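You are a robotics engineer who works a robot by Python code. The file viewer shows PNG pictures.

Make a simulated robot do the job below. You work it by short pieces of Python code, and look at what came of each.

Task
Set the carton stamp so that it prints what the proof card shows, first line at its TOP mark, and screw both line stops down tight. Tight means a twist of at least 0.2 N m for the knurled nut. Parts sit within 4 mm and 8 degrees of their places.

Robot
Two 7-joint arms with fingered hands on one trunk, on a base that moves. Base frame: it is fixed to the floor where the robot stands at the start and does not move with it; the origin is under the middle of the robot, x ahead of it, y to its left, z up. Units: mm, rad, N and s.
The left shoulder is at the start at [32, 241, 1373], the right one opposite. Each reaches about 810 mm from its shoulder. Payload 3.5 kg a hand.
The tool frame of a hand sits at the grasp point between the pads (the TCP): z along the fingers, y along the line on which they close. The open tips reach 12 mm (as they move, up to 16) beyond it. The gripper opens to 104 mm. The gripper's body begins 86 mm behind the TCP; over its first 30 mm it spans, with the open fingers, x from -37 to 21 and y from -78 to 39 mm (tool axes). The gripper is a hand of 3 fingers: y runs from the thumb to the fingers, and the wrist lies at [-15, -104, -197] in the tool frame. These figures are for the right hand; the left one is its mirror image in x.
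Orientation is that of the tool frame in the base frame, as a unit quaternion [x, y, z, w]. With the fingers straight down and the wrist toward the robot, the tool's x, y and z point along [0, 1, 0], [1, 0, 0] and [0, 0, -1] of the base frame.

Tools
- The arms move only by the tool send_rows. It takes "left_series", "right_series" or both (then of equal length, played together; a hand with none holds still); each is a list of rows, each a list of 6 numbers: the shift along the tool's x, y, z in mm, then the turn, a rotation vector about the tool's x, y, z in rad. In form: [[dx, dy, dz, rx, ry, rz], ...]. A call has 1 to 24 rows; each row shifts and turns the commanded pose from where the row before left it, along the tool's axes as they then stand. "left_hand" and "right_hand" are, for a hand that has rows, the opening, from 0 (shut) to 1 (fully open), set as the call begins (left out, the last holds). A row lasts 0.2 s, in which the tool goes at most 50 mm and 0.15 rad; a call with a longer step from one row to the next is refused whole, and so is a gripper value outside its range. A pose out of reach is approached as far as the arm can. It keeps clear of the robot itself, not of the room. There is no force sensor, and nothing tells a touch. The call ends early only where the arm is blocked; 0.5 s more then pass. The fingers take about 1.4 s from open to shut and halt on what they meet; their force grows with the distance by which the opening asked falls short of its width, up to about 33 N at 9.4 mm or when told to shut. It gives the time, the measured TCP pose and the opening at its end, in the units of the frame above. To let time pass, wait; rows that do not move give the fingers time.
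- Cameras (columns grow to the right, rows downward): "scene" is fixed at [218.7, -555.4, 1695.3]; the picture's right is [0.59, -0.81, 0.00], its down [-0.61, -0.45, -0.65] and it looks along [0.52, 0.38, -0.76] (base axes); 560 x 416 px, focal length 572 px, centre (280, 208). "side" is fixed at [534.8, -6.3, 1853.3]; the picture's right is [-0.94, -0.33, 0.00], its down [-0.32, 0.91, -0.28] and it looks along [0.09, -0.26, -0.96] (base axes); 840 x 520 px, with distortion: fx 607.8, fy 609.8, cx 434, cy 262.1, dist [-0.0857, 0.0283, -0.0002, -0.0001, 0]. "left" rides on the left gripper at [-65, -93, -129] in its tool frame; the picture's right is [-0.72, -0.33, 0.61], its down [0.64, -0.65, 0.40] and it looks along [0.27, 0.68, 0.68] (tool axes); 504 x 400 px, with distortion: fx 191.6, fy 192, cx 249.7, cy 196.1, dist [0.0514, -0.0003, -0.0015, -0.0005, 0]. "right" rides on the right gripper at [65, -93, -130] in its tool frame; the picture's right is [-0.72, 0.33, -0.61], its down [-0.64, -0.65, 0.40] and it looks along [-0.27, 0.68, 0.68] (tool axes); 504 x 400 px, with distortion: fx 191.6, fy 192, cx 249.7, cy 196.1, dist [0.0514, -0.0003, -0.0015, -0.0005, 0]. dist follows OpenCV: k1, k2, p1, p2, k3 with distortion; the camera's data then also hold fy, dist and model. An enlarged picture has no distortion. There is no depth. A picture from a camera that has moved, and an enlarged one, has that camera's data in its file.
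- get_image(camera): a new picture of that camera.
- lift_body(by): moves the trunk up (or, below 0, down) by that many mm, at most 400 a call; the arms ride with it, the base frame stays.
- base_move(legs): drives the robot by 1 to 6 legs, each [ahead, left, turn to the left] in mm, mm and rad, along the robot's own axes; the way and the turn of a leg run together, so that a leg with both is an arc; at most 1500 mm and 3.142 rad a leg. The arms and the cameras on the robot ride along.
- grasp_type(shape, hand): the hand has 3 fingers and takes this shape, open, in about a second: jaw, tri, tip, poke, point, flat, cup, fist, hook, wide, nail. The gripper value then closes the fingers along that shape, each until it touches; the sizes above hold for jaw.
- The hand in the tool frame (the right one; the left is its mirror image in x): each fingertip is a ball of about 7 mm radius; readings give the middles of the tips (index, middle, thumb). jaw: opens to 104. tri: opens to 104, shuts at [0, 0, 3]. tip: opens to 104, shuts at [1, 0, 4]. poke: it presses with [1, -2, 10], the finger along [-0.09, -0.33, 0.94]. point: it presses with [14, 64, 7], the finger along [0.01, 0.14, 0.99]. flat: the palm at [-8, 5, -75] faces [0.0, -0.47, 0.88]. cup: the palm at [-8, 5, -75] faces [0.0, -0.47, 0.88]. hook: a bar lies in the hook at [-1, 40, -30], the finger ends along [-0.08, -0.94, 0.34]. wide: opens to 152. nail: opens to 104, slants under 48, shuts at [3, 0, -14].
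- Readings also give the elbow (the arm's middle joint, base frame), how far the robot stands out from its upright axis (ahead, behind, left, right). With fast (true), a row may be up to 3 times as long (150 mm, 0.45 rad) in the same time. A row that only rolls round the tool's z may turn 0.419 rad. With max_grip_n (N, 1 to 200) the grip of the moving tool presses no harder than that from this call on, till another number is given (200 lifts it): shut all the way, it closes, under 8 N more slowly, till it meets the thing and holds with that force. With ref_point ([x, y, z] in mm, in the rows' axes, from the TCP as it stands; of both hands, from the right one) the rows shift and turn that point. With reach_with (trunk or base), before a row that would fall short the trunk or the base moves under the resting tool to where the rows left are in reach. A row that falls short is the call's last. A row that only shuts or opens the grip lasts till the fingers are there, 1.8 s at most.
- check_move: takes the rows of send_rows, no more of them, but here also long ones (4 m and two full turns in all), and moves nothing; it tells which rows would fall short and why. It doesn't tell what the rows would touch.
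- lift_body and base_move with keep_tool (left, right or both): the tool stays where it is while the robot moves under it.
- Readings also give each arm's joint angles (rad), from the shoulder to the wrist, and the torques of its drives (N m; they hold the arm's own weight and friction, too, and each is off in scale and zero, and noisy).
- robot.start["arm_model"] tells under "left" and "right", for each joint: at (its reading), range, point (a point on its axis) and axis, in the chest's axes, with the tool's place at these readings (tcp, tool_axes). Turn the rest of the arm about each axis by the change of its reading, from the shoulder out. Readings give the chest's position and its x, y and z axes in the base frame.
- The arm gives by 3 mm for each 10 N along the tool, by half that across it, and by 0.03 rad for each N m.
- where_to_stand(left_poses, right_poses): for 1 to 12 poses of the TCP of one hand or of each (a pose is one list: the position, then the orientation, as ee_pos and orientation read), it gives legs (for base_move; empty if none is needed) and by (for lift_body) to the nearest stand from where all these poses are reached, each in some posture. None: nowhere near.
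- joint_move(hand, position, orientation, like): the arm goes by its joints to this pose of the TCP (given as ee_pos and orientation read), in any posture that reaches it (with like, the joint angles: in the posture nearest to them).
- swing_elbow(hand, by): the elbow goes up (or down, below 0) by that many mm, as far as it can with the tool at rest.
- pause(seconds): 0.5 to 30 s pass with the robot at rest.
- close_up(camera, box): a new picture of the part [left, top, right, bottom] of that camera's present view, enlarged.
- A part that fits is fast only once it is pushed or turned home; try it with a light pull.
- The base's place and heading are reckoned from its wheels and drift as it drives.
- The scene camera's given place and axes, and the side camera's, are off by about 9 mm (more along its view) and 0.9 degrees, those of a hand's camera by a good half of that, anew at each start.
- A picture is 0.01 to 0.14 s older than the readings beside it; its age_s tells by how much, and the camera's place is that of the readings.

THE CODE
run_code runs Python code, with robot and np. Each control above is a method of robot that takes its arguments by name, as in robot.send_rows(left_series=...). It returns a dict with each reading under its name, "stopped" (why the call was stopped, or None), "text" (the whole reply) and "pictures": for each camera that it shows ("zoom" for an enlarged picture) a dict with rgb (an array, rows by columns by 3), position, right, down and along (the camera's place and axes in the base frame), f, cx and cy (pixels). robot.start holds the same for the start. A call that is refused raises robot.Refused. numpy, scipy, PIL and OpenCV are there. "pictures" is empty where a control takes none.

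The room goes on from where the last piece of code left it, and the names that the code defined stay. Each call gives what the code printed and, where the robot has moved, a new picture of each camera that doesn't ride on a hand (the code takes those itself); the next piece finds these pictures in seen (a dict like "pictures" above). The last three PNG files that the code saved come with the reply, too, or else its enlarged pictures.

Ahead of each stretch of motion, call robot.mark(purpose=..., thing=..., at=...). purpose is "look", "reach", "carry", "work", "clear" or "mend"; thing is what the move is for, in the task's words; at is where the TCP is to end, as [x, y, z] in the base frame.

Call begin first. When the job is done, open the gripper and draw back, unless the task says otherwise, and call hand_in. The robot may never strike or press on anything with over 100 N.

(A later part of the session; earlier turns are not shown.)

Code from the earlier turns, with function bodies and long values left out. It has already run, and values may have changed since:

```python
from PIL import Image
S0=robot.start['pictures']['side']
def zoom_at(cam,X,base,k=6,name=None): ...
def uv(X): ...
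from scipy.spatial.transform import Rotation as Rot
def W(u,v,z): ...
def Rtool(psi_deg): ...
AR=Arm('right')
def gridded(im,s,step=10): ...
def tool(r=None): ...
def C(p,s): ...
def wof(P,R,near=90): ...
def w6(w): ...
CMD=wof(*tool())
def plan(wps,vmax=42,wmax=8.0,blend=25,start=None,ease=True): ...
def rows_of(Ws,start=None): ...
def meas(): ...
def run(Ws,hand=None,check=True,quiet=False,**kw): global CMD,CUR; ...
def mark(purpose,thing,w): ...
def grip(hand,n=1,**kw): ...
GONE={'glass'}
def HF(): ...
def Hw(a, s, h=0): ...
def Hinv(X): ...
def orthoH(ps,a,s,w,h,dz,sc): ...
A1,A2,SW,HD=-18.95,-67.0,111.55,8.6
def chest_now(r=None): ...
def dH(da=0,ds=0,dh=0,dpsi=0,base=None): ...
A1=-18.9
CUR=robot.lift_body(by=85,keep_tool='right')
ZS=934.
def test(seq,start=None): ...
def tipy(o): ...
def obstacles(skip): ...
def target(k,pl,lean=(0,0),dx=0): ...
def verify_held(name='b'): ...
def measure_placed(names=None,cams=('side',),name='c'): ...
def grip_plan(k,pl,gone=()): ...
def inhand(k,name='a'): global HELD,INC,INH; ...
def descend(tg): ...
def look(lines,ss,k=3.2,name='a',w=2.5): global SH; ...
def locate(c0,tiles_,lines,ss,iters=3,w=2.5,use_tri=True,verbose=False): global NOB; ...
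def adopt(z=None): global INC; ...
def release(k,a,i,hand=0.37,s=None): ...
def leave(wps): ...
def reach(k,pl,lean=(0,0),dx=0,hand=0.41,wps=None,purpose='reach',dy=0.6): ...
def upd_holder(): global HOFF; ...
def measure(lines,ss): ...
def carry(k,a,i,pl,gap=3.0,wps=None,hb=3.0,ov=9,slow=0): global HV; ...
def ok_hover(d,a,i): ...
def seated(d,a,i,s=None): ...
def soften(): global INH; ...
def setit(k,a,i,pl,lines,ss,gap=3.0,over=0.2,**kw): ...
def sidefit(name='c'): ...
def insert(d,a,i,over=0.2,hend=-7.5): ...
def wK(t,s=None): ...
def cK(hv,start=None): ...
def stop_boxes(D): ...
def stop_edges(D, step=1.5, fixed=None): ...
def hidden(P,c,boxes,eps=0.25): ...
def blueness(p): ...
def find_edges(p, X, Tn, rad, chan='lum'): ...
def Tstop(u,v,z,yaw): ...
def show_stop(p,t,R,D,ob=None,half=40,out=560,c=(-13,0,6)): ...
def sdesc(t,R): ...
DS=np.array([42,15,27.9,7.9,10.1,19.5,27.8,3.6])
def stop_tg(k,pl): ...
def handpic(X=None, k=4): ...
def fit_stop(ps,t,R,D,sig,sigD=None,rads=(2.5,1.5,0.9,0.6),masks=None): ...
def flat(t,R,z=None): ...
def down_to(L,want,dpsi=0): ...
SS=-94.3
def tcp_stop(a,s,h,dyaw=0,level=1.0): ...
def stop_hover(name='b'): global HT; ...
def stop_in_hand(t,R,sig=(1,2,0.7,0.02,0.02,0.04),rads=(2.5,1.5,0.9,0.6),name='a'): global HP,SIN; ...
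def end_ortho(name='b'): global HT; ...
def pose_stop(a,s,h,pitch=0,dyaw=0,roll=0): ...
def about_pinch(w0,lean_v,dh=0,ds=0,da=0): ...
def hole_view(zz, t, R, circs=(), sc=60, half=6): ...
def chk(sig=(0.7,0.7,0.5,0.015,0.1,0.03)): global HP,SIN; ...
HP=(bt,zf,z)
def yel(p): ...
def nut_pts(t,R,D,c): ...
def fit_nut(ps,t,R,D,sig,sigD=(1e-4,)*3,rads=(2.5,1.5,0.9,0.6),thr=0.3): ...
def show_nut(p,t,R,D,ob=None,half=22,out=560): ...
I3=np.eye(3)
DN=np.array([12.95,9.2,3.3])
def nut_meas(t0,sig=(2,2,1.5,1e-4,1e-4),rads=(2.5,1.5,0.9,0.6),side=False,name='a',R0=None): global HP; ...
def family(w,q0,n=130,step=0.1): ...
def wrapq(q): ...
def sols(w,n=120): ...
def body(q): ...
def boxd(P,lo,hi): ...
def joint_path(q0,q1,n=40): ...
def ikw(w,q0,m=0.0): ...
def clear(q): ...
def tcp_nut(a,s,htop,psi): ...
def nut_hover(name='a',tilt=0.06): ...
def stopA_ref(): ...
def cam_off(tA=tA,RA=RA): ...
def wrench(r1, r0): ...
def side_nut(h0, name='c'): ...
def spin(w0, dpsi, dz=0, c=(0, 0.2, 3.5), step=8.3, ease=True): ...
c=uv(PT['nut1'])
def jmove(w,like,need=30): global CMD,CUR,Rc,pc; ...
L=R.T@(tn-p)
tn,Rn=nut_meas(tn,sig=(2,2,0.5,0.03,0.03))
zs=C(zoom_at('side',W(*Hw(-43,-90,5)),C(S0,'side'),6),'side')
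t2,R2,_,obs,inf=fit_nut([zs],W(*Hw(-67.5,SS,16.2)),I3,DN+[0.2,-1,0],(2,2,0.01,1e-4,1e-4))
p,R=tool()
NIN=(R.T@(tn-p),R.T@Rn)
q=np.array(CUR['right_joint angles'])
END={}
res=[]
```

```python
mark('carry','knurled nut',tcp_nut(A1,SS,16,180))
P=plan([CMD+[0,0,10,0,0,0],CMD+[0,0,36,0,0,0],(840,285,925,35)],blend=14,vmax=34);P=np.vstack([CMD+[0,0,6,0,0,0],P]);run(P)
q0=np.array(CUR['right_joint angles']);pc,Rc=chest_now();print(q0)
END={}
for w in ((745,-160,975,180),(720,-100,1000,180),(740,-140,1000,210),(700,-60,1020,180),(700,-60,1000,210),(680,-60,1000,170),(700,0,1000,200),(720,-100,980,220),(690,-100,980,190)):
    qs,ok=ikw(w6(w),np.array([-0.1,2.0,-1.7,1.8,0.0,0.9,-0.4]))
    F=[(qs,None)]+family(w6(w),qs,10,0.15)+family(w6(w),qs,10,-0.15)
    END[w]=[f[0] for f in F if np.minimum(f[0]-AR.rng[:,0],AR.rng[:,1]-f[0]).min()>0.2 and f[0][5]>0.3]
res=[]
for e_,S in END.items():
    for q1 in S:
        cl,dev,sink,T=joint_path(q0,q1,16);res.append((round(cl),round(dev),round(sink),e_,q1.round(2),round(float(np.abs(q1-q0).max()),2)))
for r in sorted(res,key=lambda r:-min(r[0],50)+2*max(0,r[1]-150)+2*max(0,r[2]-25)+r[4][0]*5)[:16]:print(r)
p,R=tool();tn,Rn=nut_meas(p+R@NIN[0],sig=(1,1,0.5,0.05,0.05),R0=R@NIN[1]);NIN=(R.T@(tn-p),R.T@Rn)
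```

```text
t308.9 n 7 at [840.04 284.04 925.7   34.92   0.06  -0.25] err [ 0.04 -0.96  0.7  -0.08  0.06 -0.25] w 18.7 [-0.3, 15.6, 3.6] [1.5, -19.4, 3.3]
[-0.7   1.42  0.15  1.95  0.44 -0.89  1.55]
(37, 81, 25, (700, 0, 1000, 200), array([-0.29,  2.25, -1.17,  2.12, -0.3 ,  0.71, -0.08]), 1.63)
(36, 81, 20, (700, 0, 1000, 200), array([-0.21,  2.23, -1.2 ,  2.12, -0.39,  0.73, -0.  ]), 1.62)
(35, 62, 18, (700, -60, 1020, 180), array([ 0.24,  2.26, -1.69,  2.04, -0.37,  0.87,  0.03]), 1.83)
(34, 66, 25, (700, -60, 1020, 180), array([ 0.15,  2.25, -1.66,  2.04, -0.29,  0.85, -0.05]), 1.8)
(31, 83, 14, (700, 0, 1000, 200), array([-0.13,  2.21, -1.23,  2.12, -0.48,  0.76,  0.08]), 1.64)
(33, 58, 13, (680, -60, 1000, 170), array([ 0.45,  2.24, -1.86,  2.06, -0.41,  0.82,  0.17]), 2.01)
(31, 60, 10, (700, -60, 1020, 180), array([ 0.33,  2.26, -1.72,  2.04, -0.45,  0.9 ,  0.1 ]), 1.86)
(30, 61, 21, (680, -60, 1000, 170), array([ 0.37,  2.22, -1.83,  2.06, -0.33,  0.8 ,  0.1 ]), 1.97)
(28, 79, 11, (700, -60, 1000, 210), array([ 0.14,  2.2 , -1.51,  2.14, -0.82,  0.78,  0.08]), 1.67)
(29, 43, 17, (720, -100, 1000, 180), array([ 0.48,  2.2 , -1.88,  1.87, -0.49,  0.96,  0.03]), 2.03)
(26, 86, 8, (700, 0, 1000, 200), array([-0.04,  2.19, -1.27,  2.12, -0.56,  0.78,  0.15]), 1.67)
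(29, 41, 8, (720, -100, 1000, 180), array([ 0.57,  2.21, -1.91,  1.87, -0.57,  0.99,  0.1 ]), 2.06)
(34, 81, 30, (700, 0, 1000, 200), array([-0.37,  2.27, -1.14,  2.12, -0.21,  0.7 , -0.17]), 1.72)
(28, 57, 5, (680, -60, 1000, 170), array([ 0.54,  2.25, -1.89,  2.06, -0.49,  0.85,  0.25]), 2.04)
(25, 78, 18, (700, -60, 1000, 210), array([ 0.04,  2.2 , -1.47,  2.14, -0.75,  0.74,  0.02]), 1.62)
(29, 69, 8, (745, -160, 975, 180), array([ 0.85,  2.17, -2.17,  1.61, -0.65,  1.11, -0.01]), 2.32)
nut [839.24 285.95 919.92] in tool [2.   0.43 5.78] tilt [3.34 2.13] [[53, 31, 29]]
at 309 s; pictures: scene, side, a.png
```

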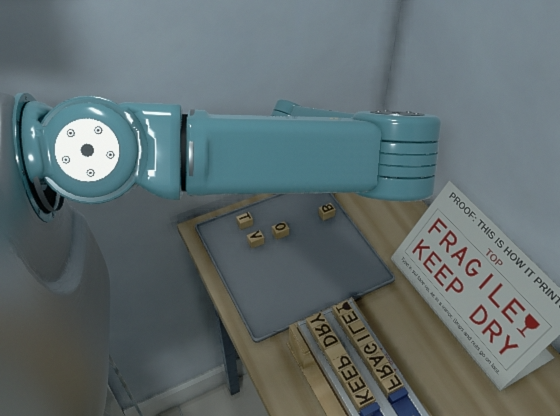

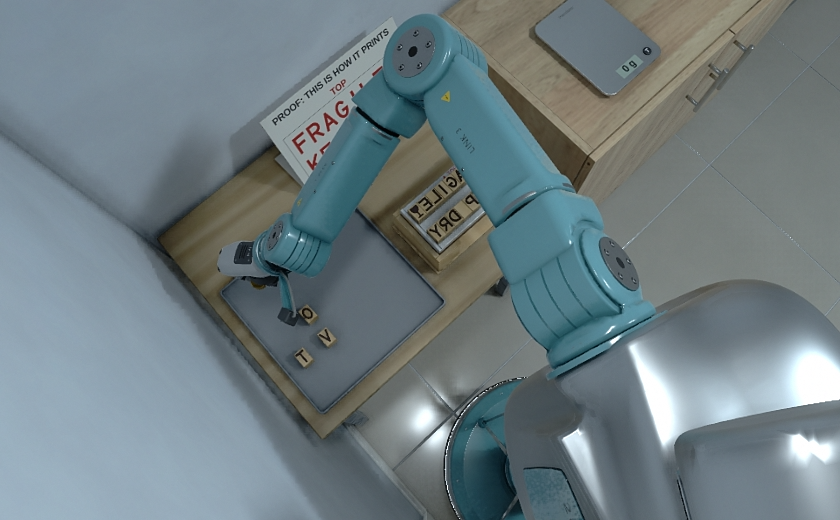

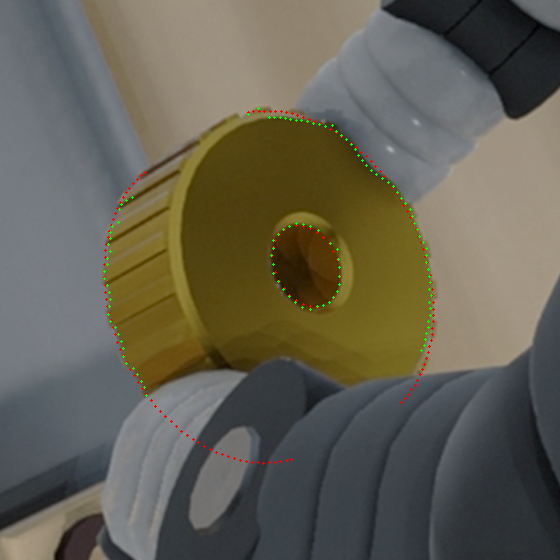

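```python
jmove((700,0,1000,200),(-0.29,2.25,-1.17,2.12,-0.3,0.71,-0.08))
p,R=tool();tn,Rn=nut_meas(p+R@NIN[0],sig=(1,1,0.5,0.05,0.05),R0=R@NIN[1]);NIN=(R.T@(tn-p),R.T@Rn)
c=Hw(A1,SS,0)
for lo in (-40,-30,-10,20,60):
    seq=[(735,-100,965,190),(c[0],c[1],930,180),(c[0],c[1],900,180)]+[(c[0],c[1],900,x) for x in np.linspace(170,lo,11)]+[(c[0],c[1],915,x) for x in np.linspace(lo,220,9)]
    print(lo,test(seq))
```

```text
path [-0.7   1.42  0.15  1.95  0.44 -0.89  1.55] [-0.29  2.25 -1.17  2.12 -0.3   0.71 -0.08] True 37 81 25
Traceback (most recent call last):
  File "code167", line 2, in <module>
    jmove((700,0,1000,200),(-0.29,2.25,-1.17,2.12,-0.3,0.71,-0.08))
    ~~~~~^^^^^^^^^^^^^^^^^^^^^^^^^^^^^^^^^^^^^^^^^^^^^^^^^^^^^^^^^^
  File "code161", line 6, in jmove
    CUR=robot.joint_move(hand='right',position=[float(x) for x in W(*w[:3])],orientation=[float(x) for x in Rot.from_matrix(Rof(w)).as_quat()],like=[float(x) for x in q1])
Refused: it found no way there; nothing moved
at 309 s; pictures: scene, side
```

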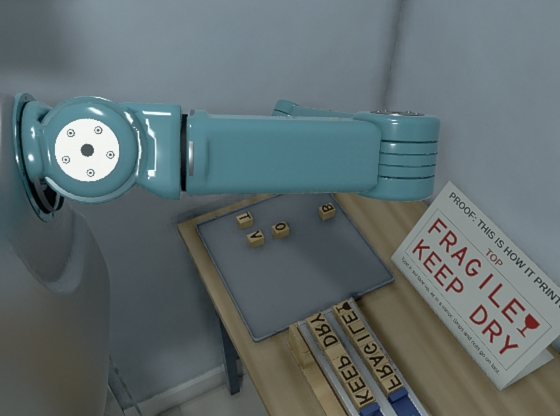

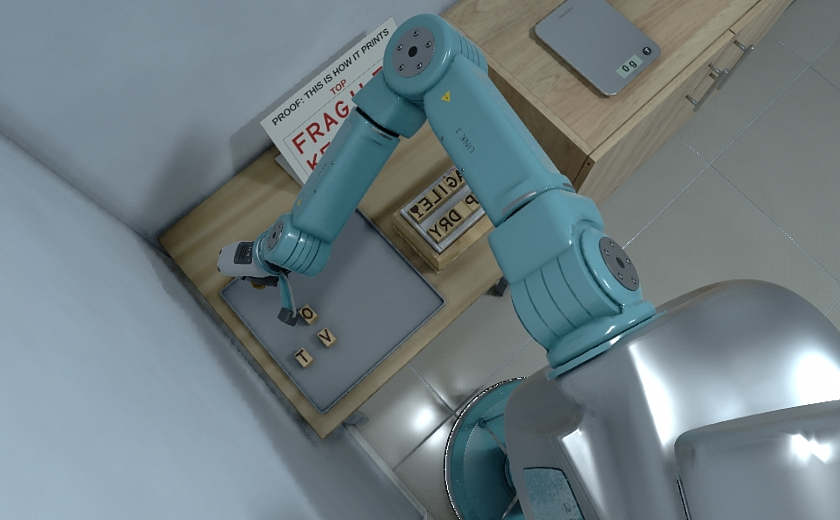

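```python
done=False
for w,like in (((700,-60,1020,180),(0.24,2.26,-1.69,2.04,-0.37,0.87,0.03)),((720,-100,1000,180),(0.48,2.2,-1.88,1.87,-0.49,0.96,0.03)),((745,-160,975,180),(0.85,2.17,-2.17,1.61,-0.65,1.11,-0.01))):
    try:
        jmove(w,like,need=25);done=True;break
    except robot.Refused as e:print(w,e)
if done:
    p,R=tool();tn,Rn=nut_meas(p+R@NIN[0],sig=(1,1,0.5,0.05,0.05),R0=R@NIN[1]);NIN=(R.T@(tn-p),R.T@Rn)
    c=Hw(A1,SS,0)
    for lo in (-40,-30,-10,20,60):
        seq=[(c[0],c[1],930,180),(c[0],c[1],900,180)]+[(c[0],c[1],900,x) for x in np.linspace(170,lo,11)]+[(c[0],c[1],915,x) for x in np.linspace(lo,220,9)]
        print(lo,test(seq))
```

```text
path [-0.7   1.42  0.15  1.95  0.44 -0.89  1.55] [ 0.24  2.26 -1.69  2.04 -0.37  0.87  0.03] True 35 62 17
(700, -60, 1020, 180) it found no way there; nothing moved
path [-0.7   1.42  0.15  1.95  0.44 -0.89  1.55] [ 0.48  2.2  -1.88  1.87 -0.49  0.96  0.03] True 26 43 17
(720, -100, 1000, 180) it found no way there; nothing moved
path [-0.7   1.42  0.15  1.95  0.44 -0.89  1.55] [ 0.85  2.17 -2.17  1.61 -0.65  1.11 -0.01] True 28 69 8
(745, -160, 975, 180) it found no way there; nothing moved
at 309 s; pictures: scene, side
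```

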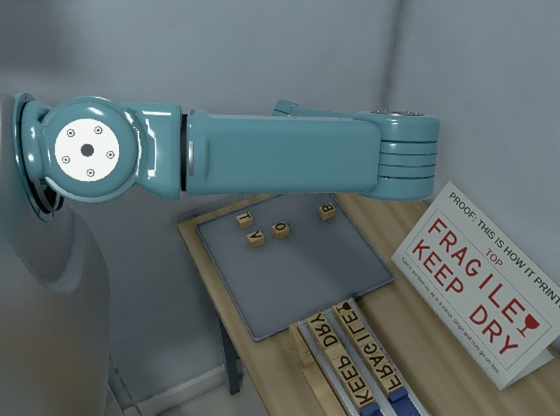

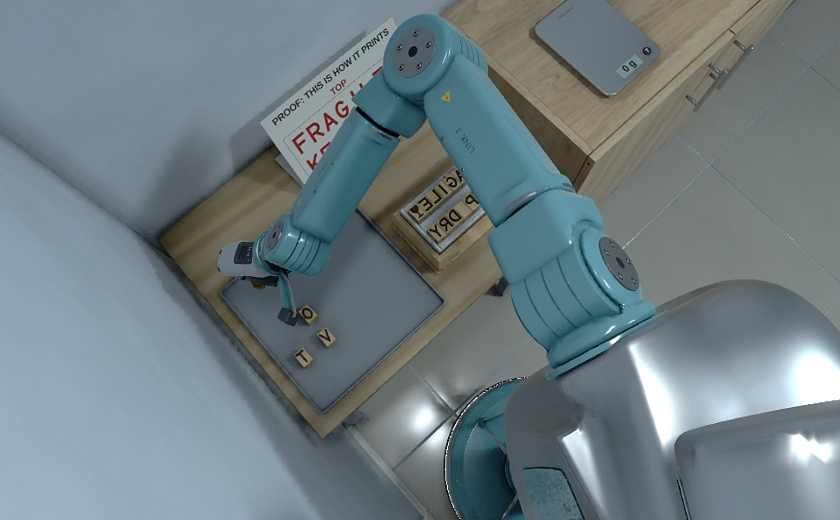

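```python
c=Hw(A1,SS,0)
for hi in (150,165,180):
    for lo in (0,15,30,45):
        seq=list(np.linspace(CMD,w6((c[0],c[1],ZS+2,hi-5)),7)[1:])+[(c[0],c[1],900,hi)]+[(c[0],c[1],900,x) for x in np.linspace(hi,lo,9)[1:]]+[(c[0],c[1],915,x) for x in np.linspace(lo,hi,7)]
        r=test(seq);print(hi,lo,r)
        if r=='ok':break
print(NIN)
```

```text
150 0 ok
165 0 ok
180 0 ok
(array([2.  , 0.43, 5.78]), array([[-0.08,  1.  ,  0.  ],
       [ 0.99,  0.08,  0.07],
       [ 0.07,  0.01, -1.  ]]))
at 309 s; pictures: scene, side
```

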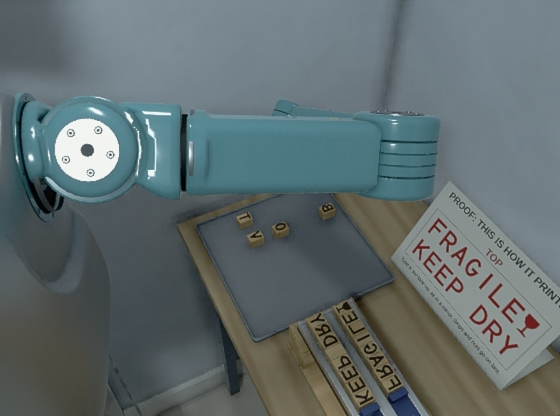

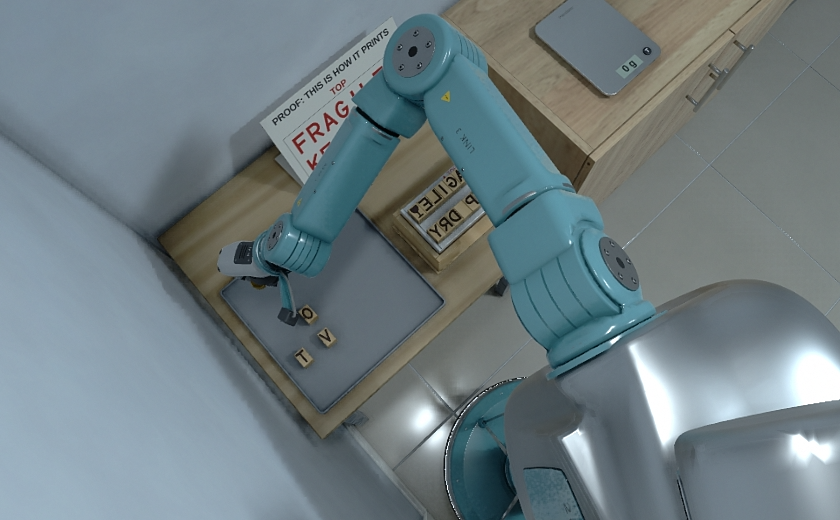

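```python
def tcp_nut(a,s,htop,psi,lev=1.0):
    R0=Rtool(psi);n=R0@NIN[1][:,2];rv=np.cross(n,[0,0,1.])*lev;Rt=Rot.from_rotvec(rv).as_matrix()@R0
    return wof(W(*Hw(a,s,htop))-Rt@NIN[0],Rt,psi)
HV=tcp_nut(A1-0.5,SS+0.8,27,165,0.9)-np.array([0,-0.6,-0.3,0,0,0]);top=HV.copy();top[2]=ZS+4;top[3]-=4
m=CMD+(top-CMD)*0.4;m[2]=ZS+2
P=plan([m,top,HV+[0,0,9,0,0,0]],blend=14);P=np.vstack([P,HV+[0,0,3,0,0,0],HV]);print(len(P),HV)
run(P);print(CUR['right_joint angles'],uv(CUR['right_elbow']).round())
tn,Rn=nut_hover();end_ortho('b')
zs=C(zoom_at('side',tn,C(S0,'side'),6),'side');Image.fromarray(np.concatenate([gridded(orthoH([zs],-45,-90,70,110,h,7),7,5) for h in (-0.7,22)],1)).save('c.png')
```

```text
20 [ 767.08 -179.52  912.78  165.      3.54   -0.88]
t313.2 n 20 at [ 767.1  -179.6   911.3   164.77    3.83   -0.72] err [ 0.02 -0.08 -1.48 -0.23  0.29  0.16] w 19.7 [0.1, 15.3, 4.4] [0.1, -18.6, 2.7]
[-1.065, 0.653, 1.04, 1.117, 1.566, -1.887, -2.813] [ 626. -182. 1208.]
nut [ 765.77 -182.1   904.86] in tool [2.72 0.19 6.49] tilt [ 0.23 -0.95] [[56, 31, 30]]
a,s,h [-19.43 -93.74  25.12]
at 313 s; pictures: scene, side, a.png, b.png, c.png
```

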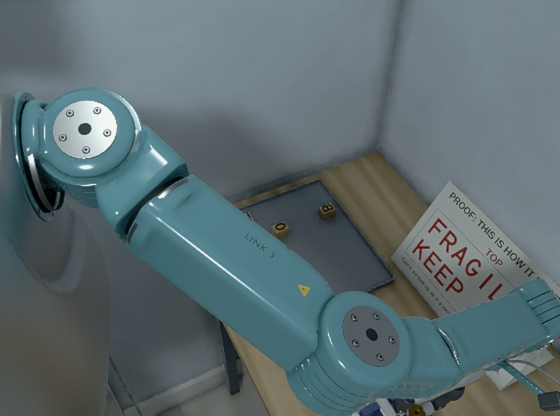

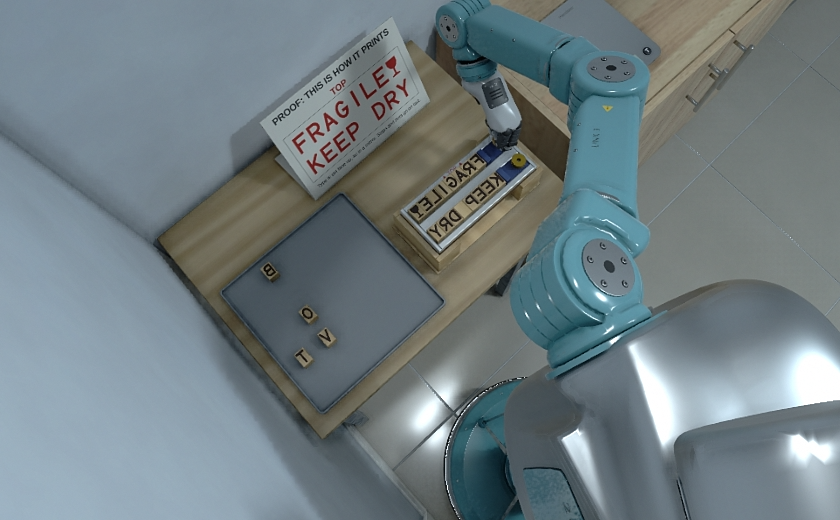

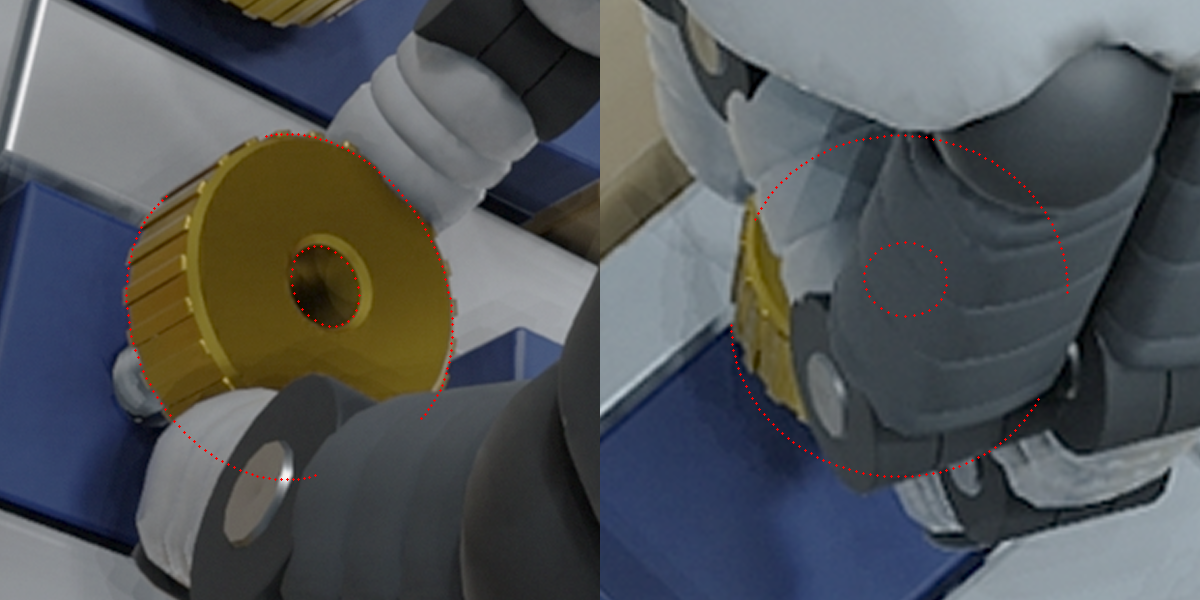

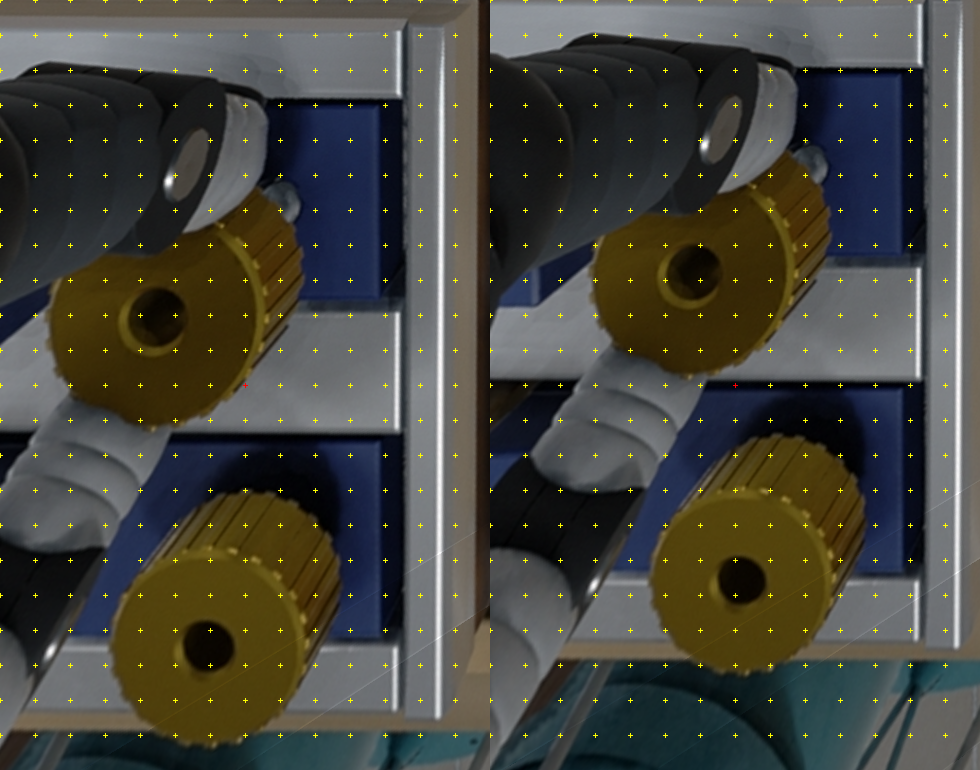

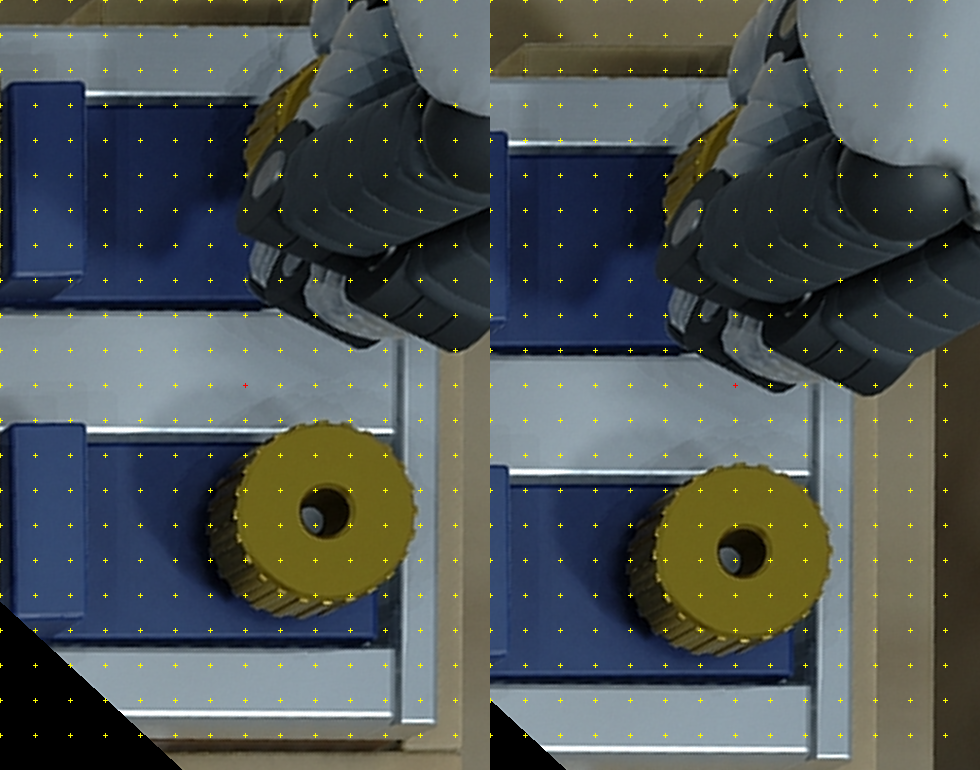

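```python
zf=HP[1];X2=W(*Hw(-67.4,-94.3,16.0));z2=zf(X2-[0,0,4],6)
t2,R2,_,obs,inf=fit_nut([z2],X2,I3,DN,(2,2,1.0,1e-4,1e-4));off=Hinv(uv(t2))-Hinv(uv(X2));print('first nut, seen minus known',off,inf)
n1=Hinv(uv(tn));print('held',n1,'corrected',n1-off)
da=0.5*((-19.3-n1[0])+(-19.2-(n1-off)[0]));ds=0.5*((-94.8-n1[1])+(-94.2-(n1-off)[1]));dh=15.6-(n1[2]-off[2]*0.5);print(da,ds,dh)
if abs(da)>1.8 or abs(ds)>1.8:raise RuntimeError('check')
REF=CUR
run([dH(da,ds,-0.8),dH(da,ds,-2.6),dH(da,ds,-4.8),dH(da,ds,dh*0.78),dH(da,ds,dh)])
print('wrench',wrench(CUR,REF));tn,Rn=nut_hover();end_ortho('b')
zf=HP[1];z2=zf(X2-[0,0,4],6);t2,R2,_,obs,inf=fit_nut([z2],X2,I3,DN,(2,2,1.0,1e-4,1e-4));print('first nut',Hinv(uv(t2)),inf)
```

```text
first nut, seen minus known [-0.92  0.6  -0.94] [[61, 54, 30]]
held [-19.43 -93.74  25.12] corrected [-18.51 -94.34  26.07]
-0.2798594546012545 -0.457616382287398 -9.994168339296971
t314.5 n 5 at [ 766.66 -180.06  901.6   164.62    3.83   -0.73] err [-0.15 -0.07 -1.18 -0.38  0.28  0.15] w 19.7 [0.0, 15.9, 3.8] [-0.1, -17.9, 3.2]
wrench [ 2.2  -1.11 -1.32 -0.04  0.38  0.11]
nut [ 765.01 -182.4   895.44] in tool [2.66 0.55 6.23] tilt [-0.75 -4.11] [[59, 30, 30]]
a,s,h [-20.19 -94.03  15.7 ]
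first nut [-68.3  -93.34  15.34] [[62, 55, 30]]
at 315 s; pictures: scene, side, a.png, b.png
```

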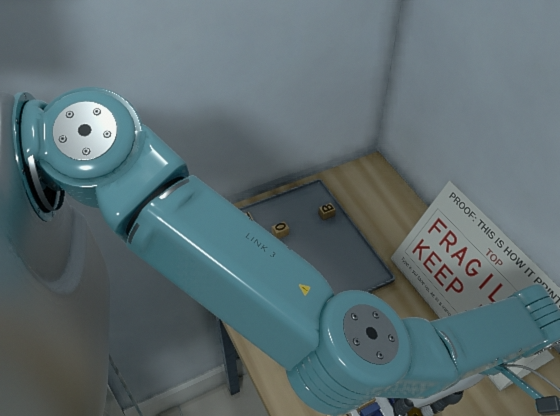

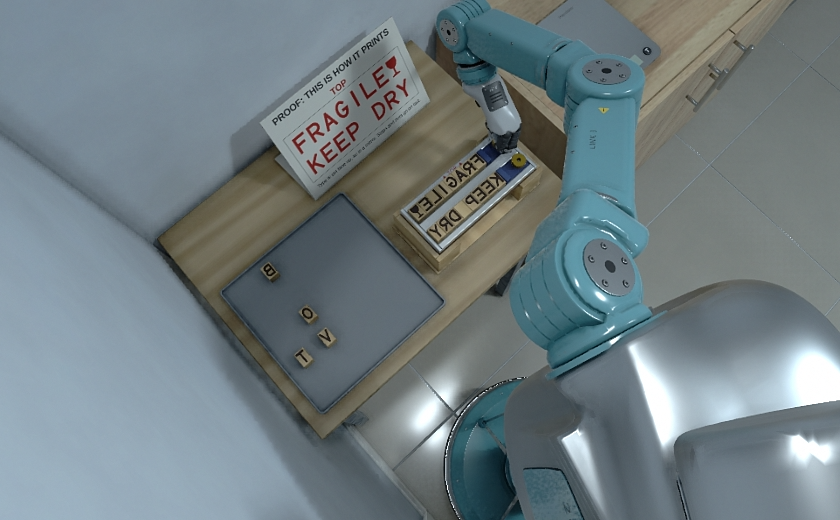

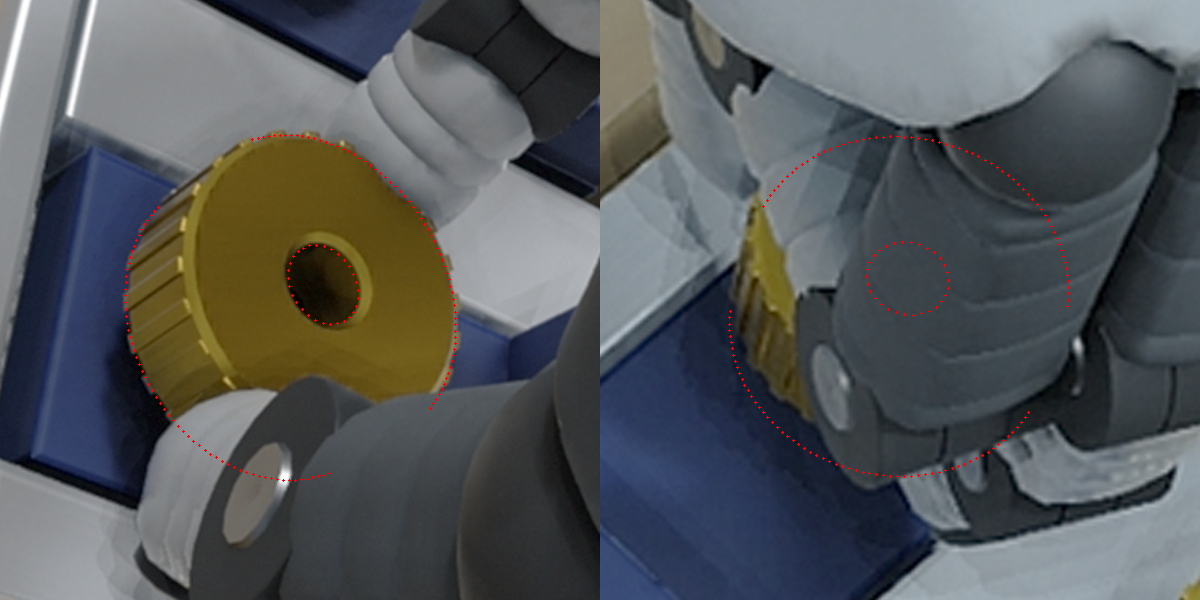

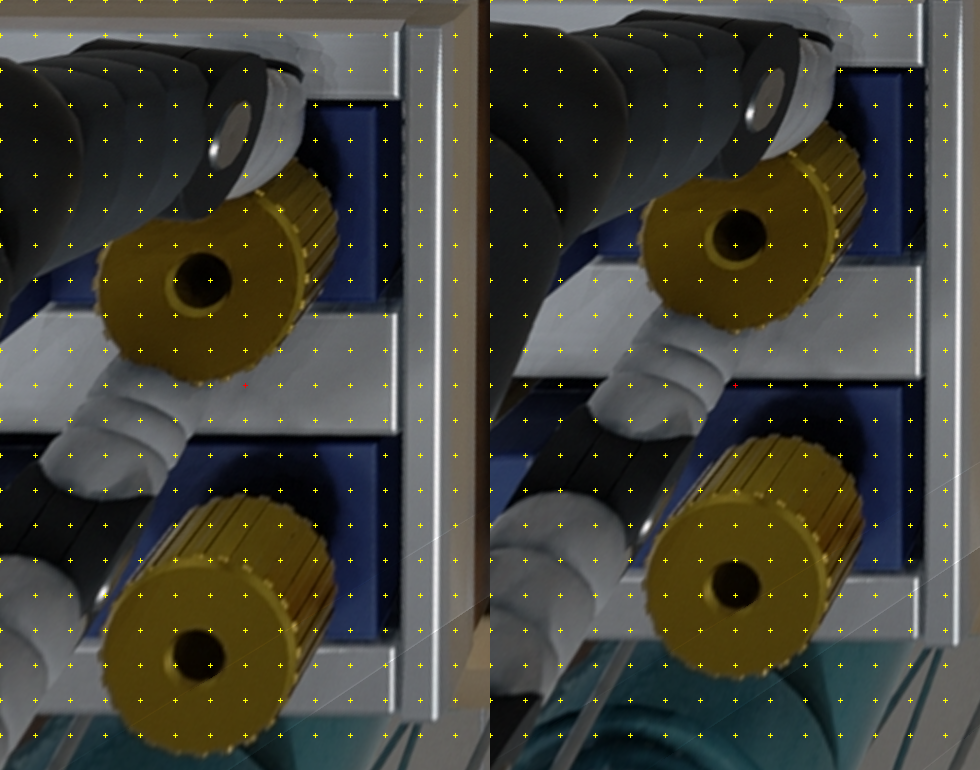

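```python
w0=dH(0.1,0.7,-0.4)
P=np.vstack([w0,spin(w0,-140,-0.5,c=(2.2,0.2,3.5))]);print(len(P))
mark('work','knurled nut',P[-1]);run(P);print(CUR['right_joint angles'],uv(CUR['right_elbow']).round(),CUR['right_joint torques'])
tn,Rn=nut_hover()
zs=C(zoom_at('side',tn,C(S0,'side'),6),'side');Image.fromarray(np.concatenate([gridded(orthoH([zs],-45,-90,70,110,h,7),7,5) for h in (0,16)],1)).save('c.png')
```

```text
19
t318.7 n 19 at [ 766.22 -184.81  901.4    24.86   -3.52   -1.47] err [-0.25 -1.33 -0.48 -0.14 -0.24  0.13] w 20.6 [0.0, 15.9, 3.8] [0.2, -16.1, 2.0]
[-1.025, -0.122, 1.299, 1.714, 1.529, -0.777, -0.806] [ 405. -193. 1170.] [-9.5, 1.24, 4.63, 3.41, 0.81, -0.24, 0.2]
nut [ 766.4  -181.32  895.41] in tool [3.1  1.22 6.08] tilt [2.05 0.32] [[47, 28, 30]]
a,s,h [-18.79 -92.98  15.68]
at 319 s; pictures: scene, side, a.png, c.png
```

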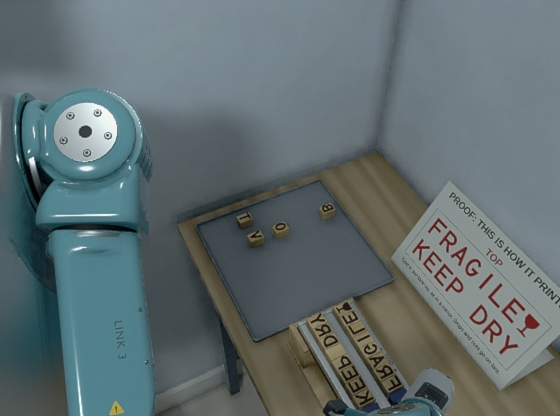

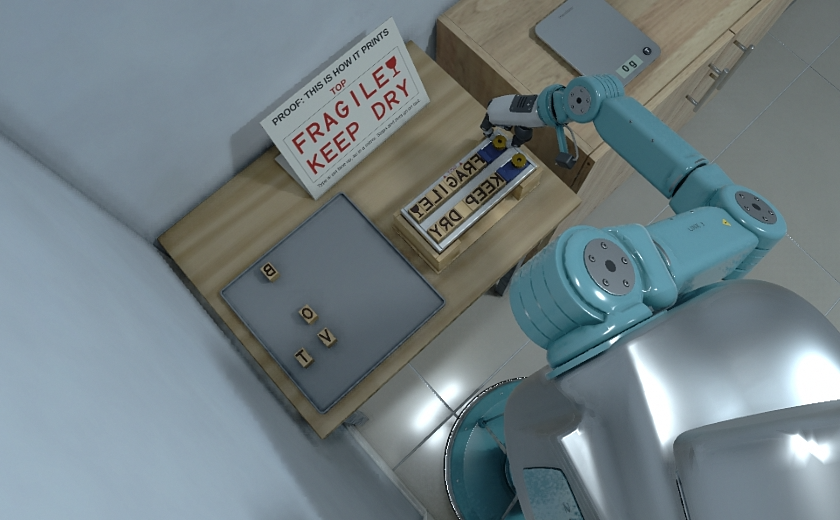

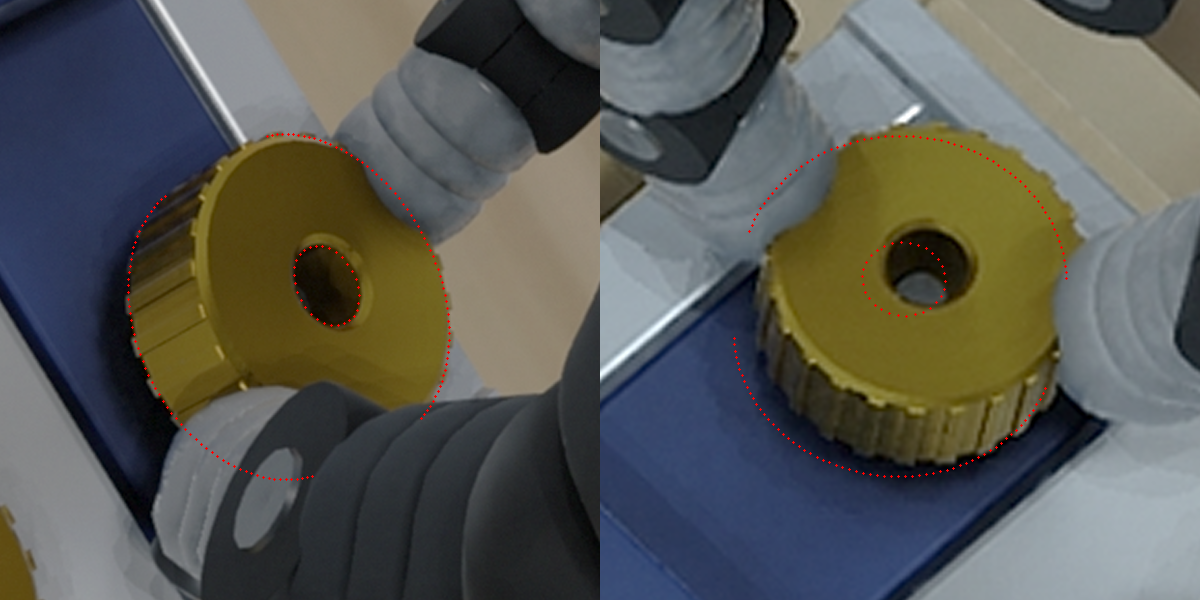

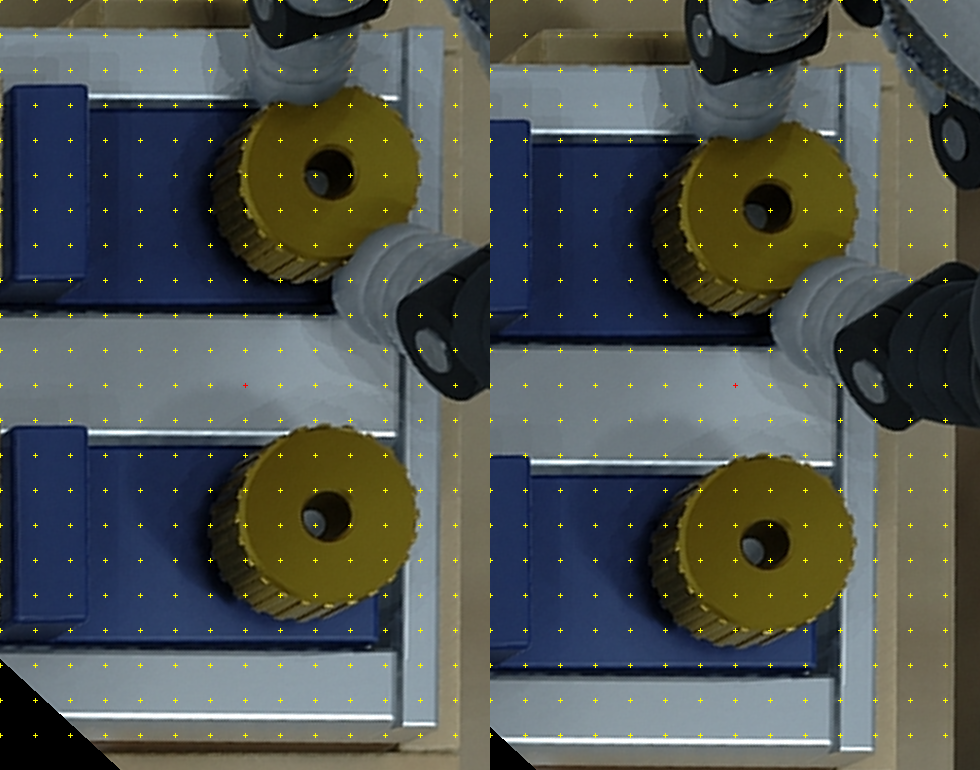

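```python
def send(rows,Wend,hand=None,check=True,**kw):
    global CMD,CUR
    rows=[[float(x) for x in r] for r in rows]
    if check:
        t_=robot.check_move(right_series=rows)['text']
        if 'every row' not in t_:raise RuntimeError('check: '+t_[:300])
    if hand is not None:kw['right_hand']=float(hand)
    CUR=robot.send_rows(right_series=rows,**kw);CMD=Wend.copy()
    if CUR['stopped'] or 'short' in CUR['text']:print(CUR['text']);CMD=meas();raise RuntimeError('stopped')
    m=meas();print('t%.1f'%CUR['clock'],'n',len(rows),'at',m,'err',m-CMD,'tips',CUR['right_fingertips'][0],CUR['right_fingertips'][2])
def rolls(dpsi,step,e0=0.55,e1=0.45):
    n=2
    while True:
        wv=np.ones(n);wv[0]=e0;wv[-1]=e1
        if wv.sum()*step>=abs(np.radians(dpsi)):break
        n+=1
    return [[0,0,0,0,0,-np.radians(dpsi)*x/wv.sum()] for x in wv]
def side_two(name='c'):
    # apparent place of both bores at h=14, against the stops' lips; gives the nuts' heights
    zs=C(zoom_at('side',W(*Hw(-43,-88,8)),C(S0,'side'),6),'side');out=[]
    for a in (A1,A2):
        try:
            t_,R_,_,obs,inf=fit_nut([zs],W(*Hw(a-0.4,SS,14)),I3,DN+[0.2,-1,0],(2,2,0.001,1e-4,1e-4));n_=Hinv(uv(t_))
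            X=Hw(a-0.4,SS,-HD);ts_,Rs_=Tstop(*X,HF()[1]-90)
            ts_,Rs_,_,o2,i2=fit_stop([zs],ts_,Rs_,DS,(1.5,1.5,0.01,1e-4,1e-4,0.01),rads=(1.2,0.8,0.5),masks=[lambda P,I:(P[:,2]>7.8)&(P[:,0]<-20)])
            s_=Hinv(uv(ts_));out.append(np.r_[n_[:2]-s_[:2],inf[0][2],i2[0][0]])
        except Exception as e:out.append(np.full(4,np.nan))
    if name:Image.fromarray(gridded(orthoH([zs],-45,-85,80,110,14,7),7,5)).save(name+'.png')
    out=np.array(out);print('side: bore minus stop hole (a,s,n,n)',out.round(2).tolist());return out
def wind_back(a,psi,xy=None,hand=0.30,up=16):
    w1=CMD+[0,0,up*0.45,0,0,0];w1[4:]*=0.6;w2=CMD+[0,0,up,7,0,0];w2[4:]=0
    if xy is not None:w2[:2]=xy;w1[:2]+=0.2*(w2[:2]-CMD[:2])
    rows=[[0]*6]+list(rows_of([w1,w2]))+rolls(psi-w2[3],0.40,0.6,0.4);w3=w2.copy();w3[3]=psi
    send(rows,w3,hand=hand)
H=[side_two('b')]
XY={A1:Hw(-19.2,-93.4,0)[:2]}
wind_back(A1,165,XY[A1]);OPEN=0.30;print(CUR['right_joint angles'])
tn,Rn=nut_meas(W(*Hw(-19.4,-93.6,15.5)),sig=(2,2,1.0,0.02,0.02));print(Hinv(uv(tn)))
```

```text
side: bore minus stop hole (a,s,n,n) [[-0.03, -0.86, 30.0, 75.0], [0.08, -0.56, 29.0, 75.0]]
t321.9 n 10 at [ 765.12 -181.21  916.2   165.24   -0.14   -0.18] err [-0.87  0.54 -1.68  0.24 -0.14 -0.18] tips [0.0, 23.3, 3.6] [-0.1, -23.6, 3.1]
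[-1.052, 0.567, 1.138, 1.232, 1.473, -1.899, -2.786]
nut [ 763.93 -180.99  894.28] in tool [ 0.17  1.24 21.92] tilt [-2.04  0.14] [[58, 38, 30]]
[-21.25 -92.6   14.55]
at 322 s; pictures: scene, side, b.png, a.png
```

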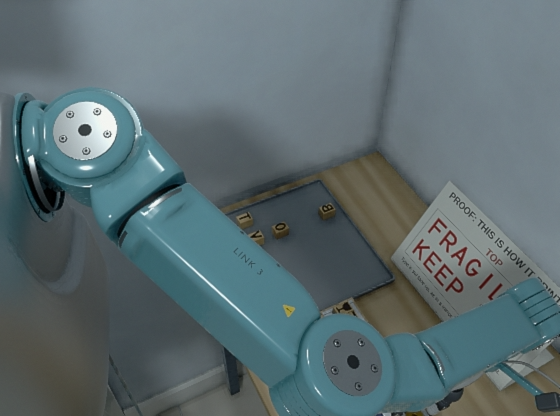

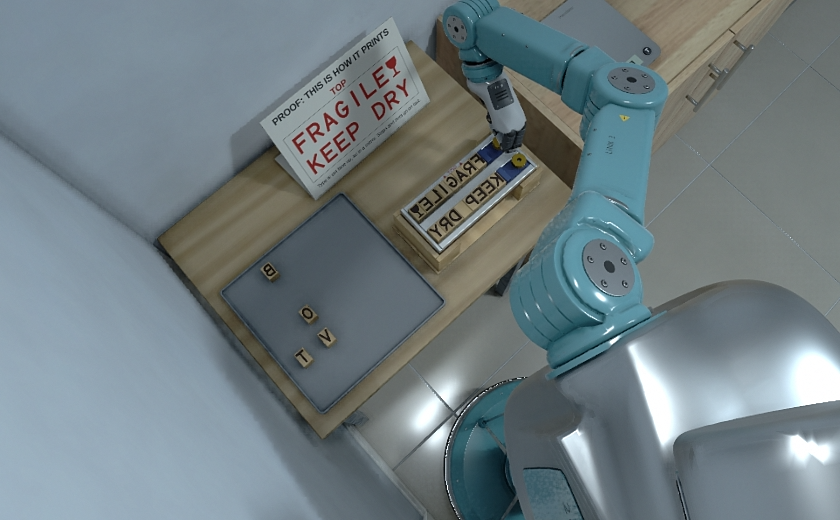

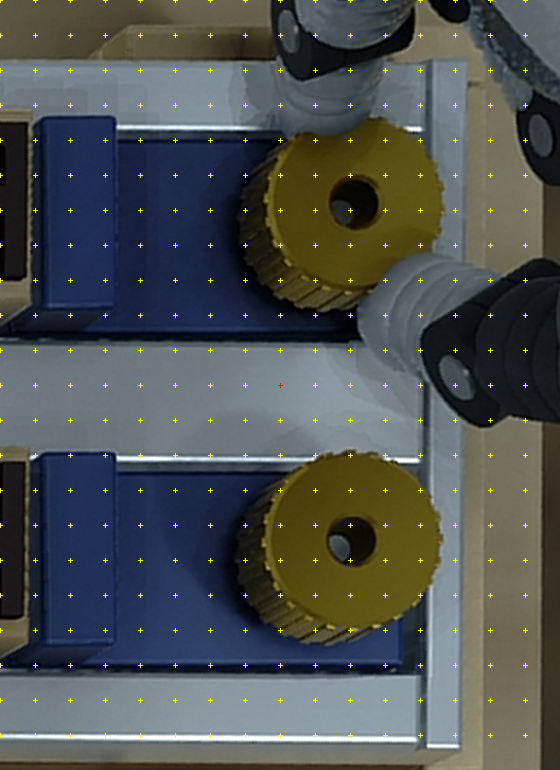

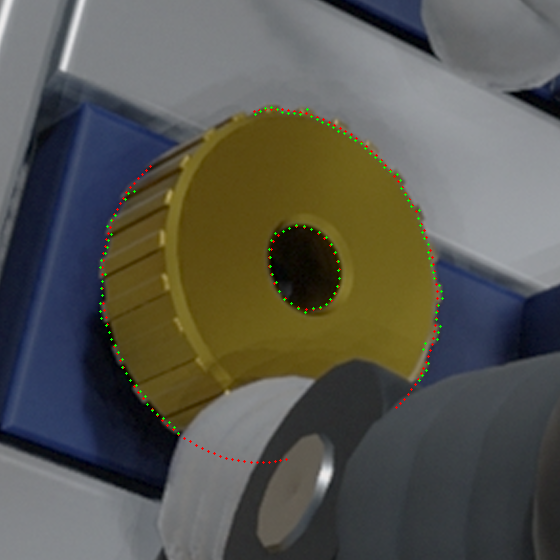

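```python
def go_down(L,want=(0.4,0.6,5.2),zmin=898.3):
    p,R=tool();mv=uv(R@(L-np.array(want)));t=CMD+np.r_[mv,0,0,0];t[2]=max(t[2],zmin);h=CMD[2]-t[2];print('move',mv,'z',t[2])
    if np.linalg.norm(mv[:2])>4.5 or not 9<h<24:raise RuntimeError('odd')
    run([t+[0,0,h*0.62,0,0,0],t+[0,0,h*0.15,0,0,0],t],check=False)
def stroke(dpsi,force=15,step=0.2,close=True):
    w=CMD.copy();w[3]+=dpsi
    send(([[0]*6] if close else [])+rolls(dpsi,step),w,hand=0.0,max_grip_n=force)
p,R=tool();go_down(R.T@(tn-p))
tn,Rn=nut_meas(tn,sig=(2,2,0.7,0.02,0.02),name='b')
stroke(-140);print(CUR['right_joint angles'],CUR['right_joint torques']);TQ=[(CUR['right_joint angles'],CUR['right_joint torques'])]
p,R=tool();tn,Rn=nut_meas(p+R@[0.4,0.6,5.5],sig=(2,2,1,0.03,0.03));H.append(side_two())
```

```text
move [ -0.52   0.44 -16.72] z 901.1618052502395
t322.8 n 3 at [ 766.31 -180.47  900.3   164.99   -0.14   -0.18] err [ 0.84  0.84 -0.86 -0.01 -0.14 -0.18] w 29.2 [0.0, 23.3, 3.6] [-0.1, -23.6, 3.1]
nut [ 765.52 -180.95  894.67] in tool [0.69 0.65 5.63] tilt [-0.83  0.01] [[64, 38, 30]]
t326.8 n 15 at [ 766.22 -182.44  899.5    24.78    0.21   -0.44] err [ 0.75 -1.13 -1.66 -0.22  0.21 -0.44] tips [-0.2, 16.1, 4.7] [-0.3, -16.8, 3.8]
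[-0.796, -0.131, 1.541, 1.73, 1.286, -1.075, -0.771] [-8.54, 2.92, 5.08, 3.97, 0.87, -0.07, 0.22]
nut [ 767.89 -181.47  893.67] in tool [0.13 1.92 5.83] tilt [1.68 0.06] [[47, 25, 30]]
side: bore minus stop hole (a,s,n,n) [[-0.02, -0.53, 29.0, 75.0], [0.14, -0.25, 30.0, 75.0]]
at 327 s; pictures: scene, side, b.png, a.png, c.png
```

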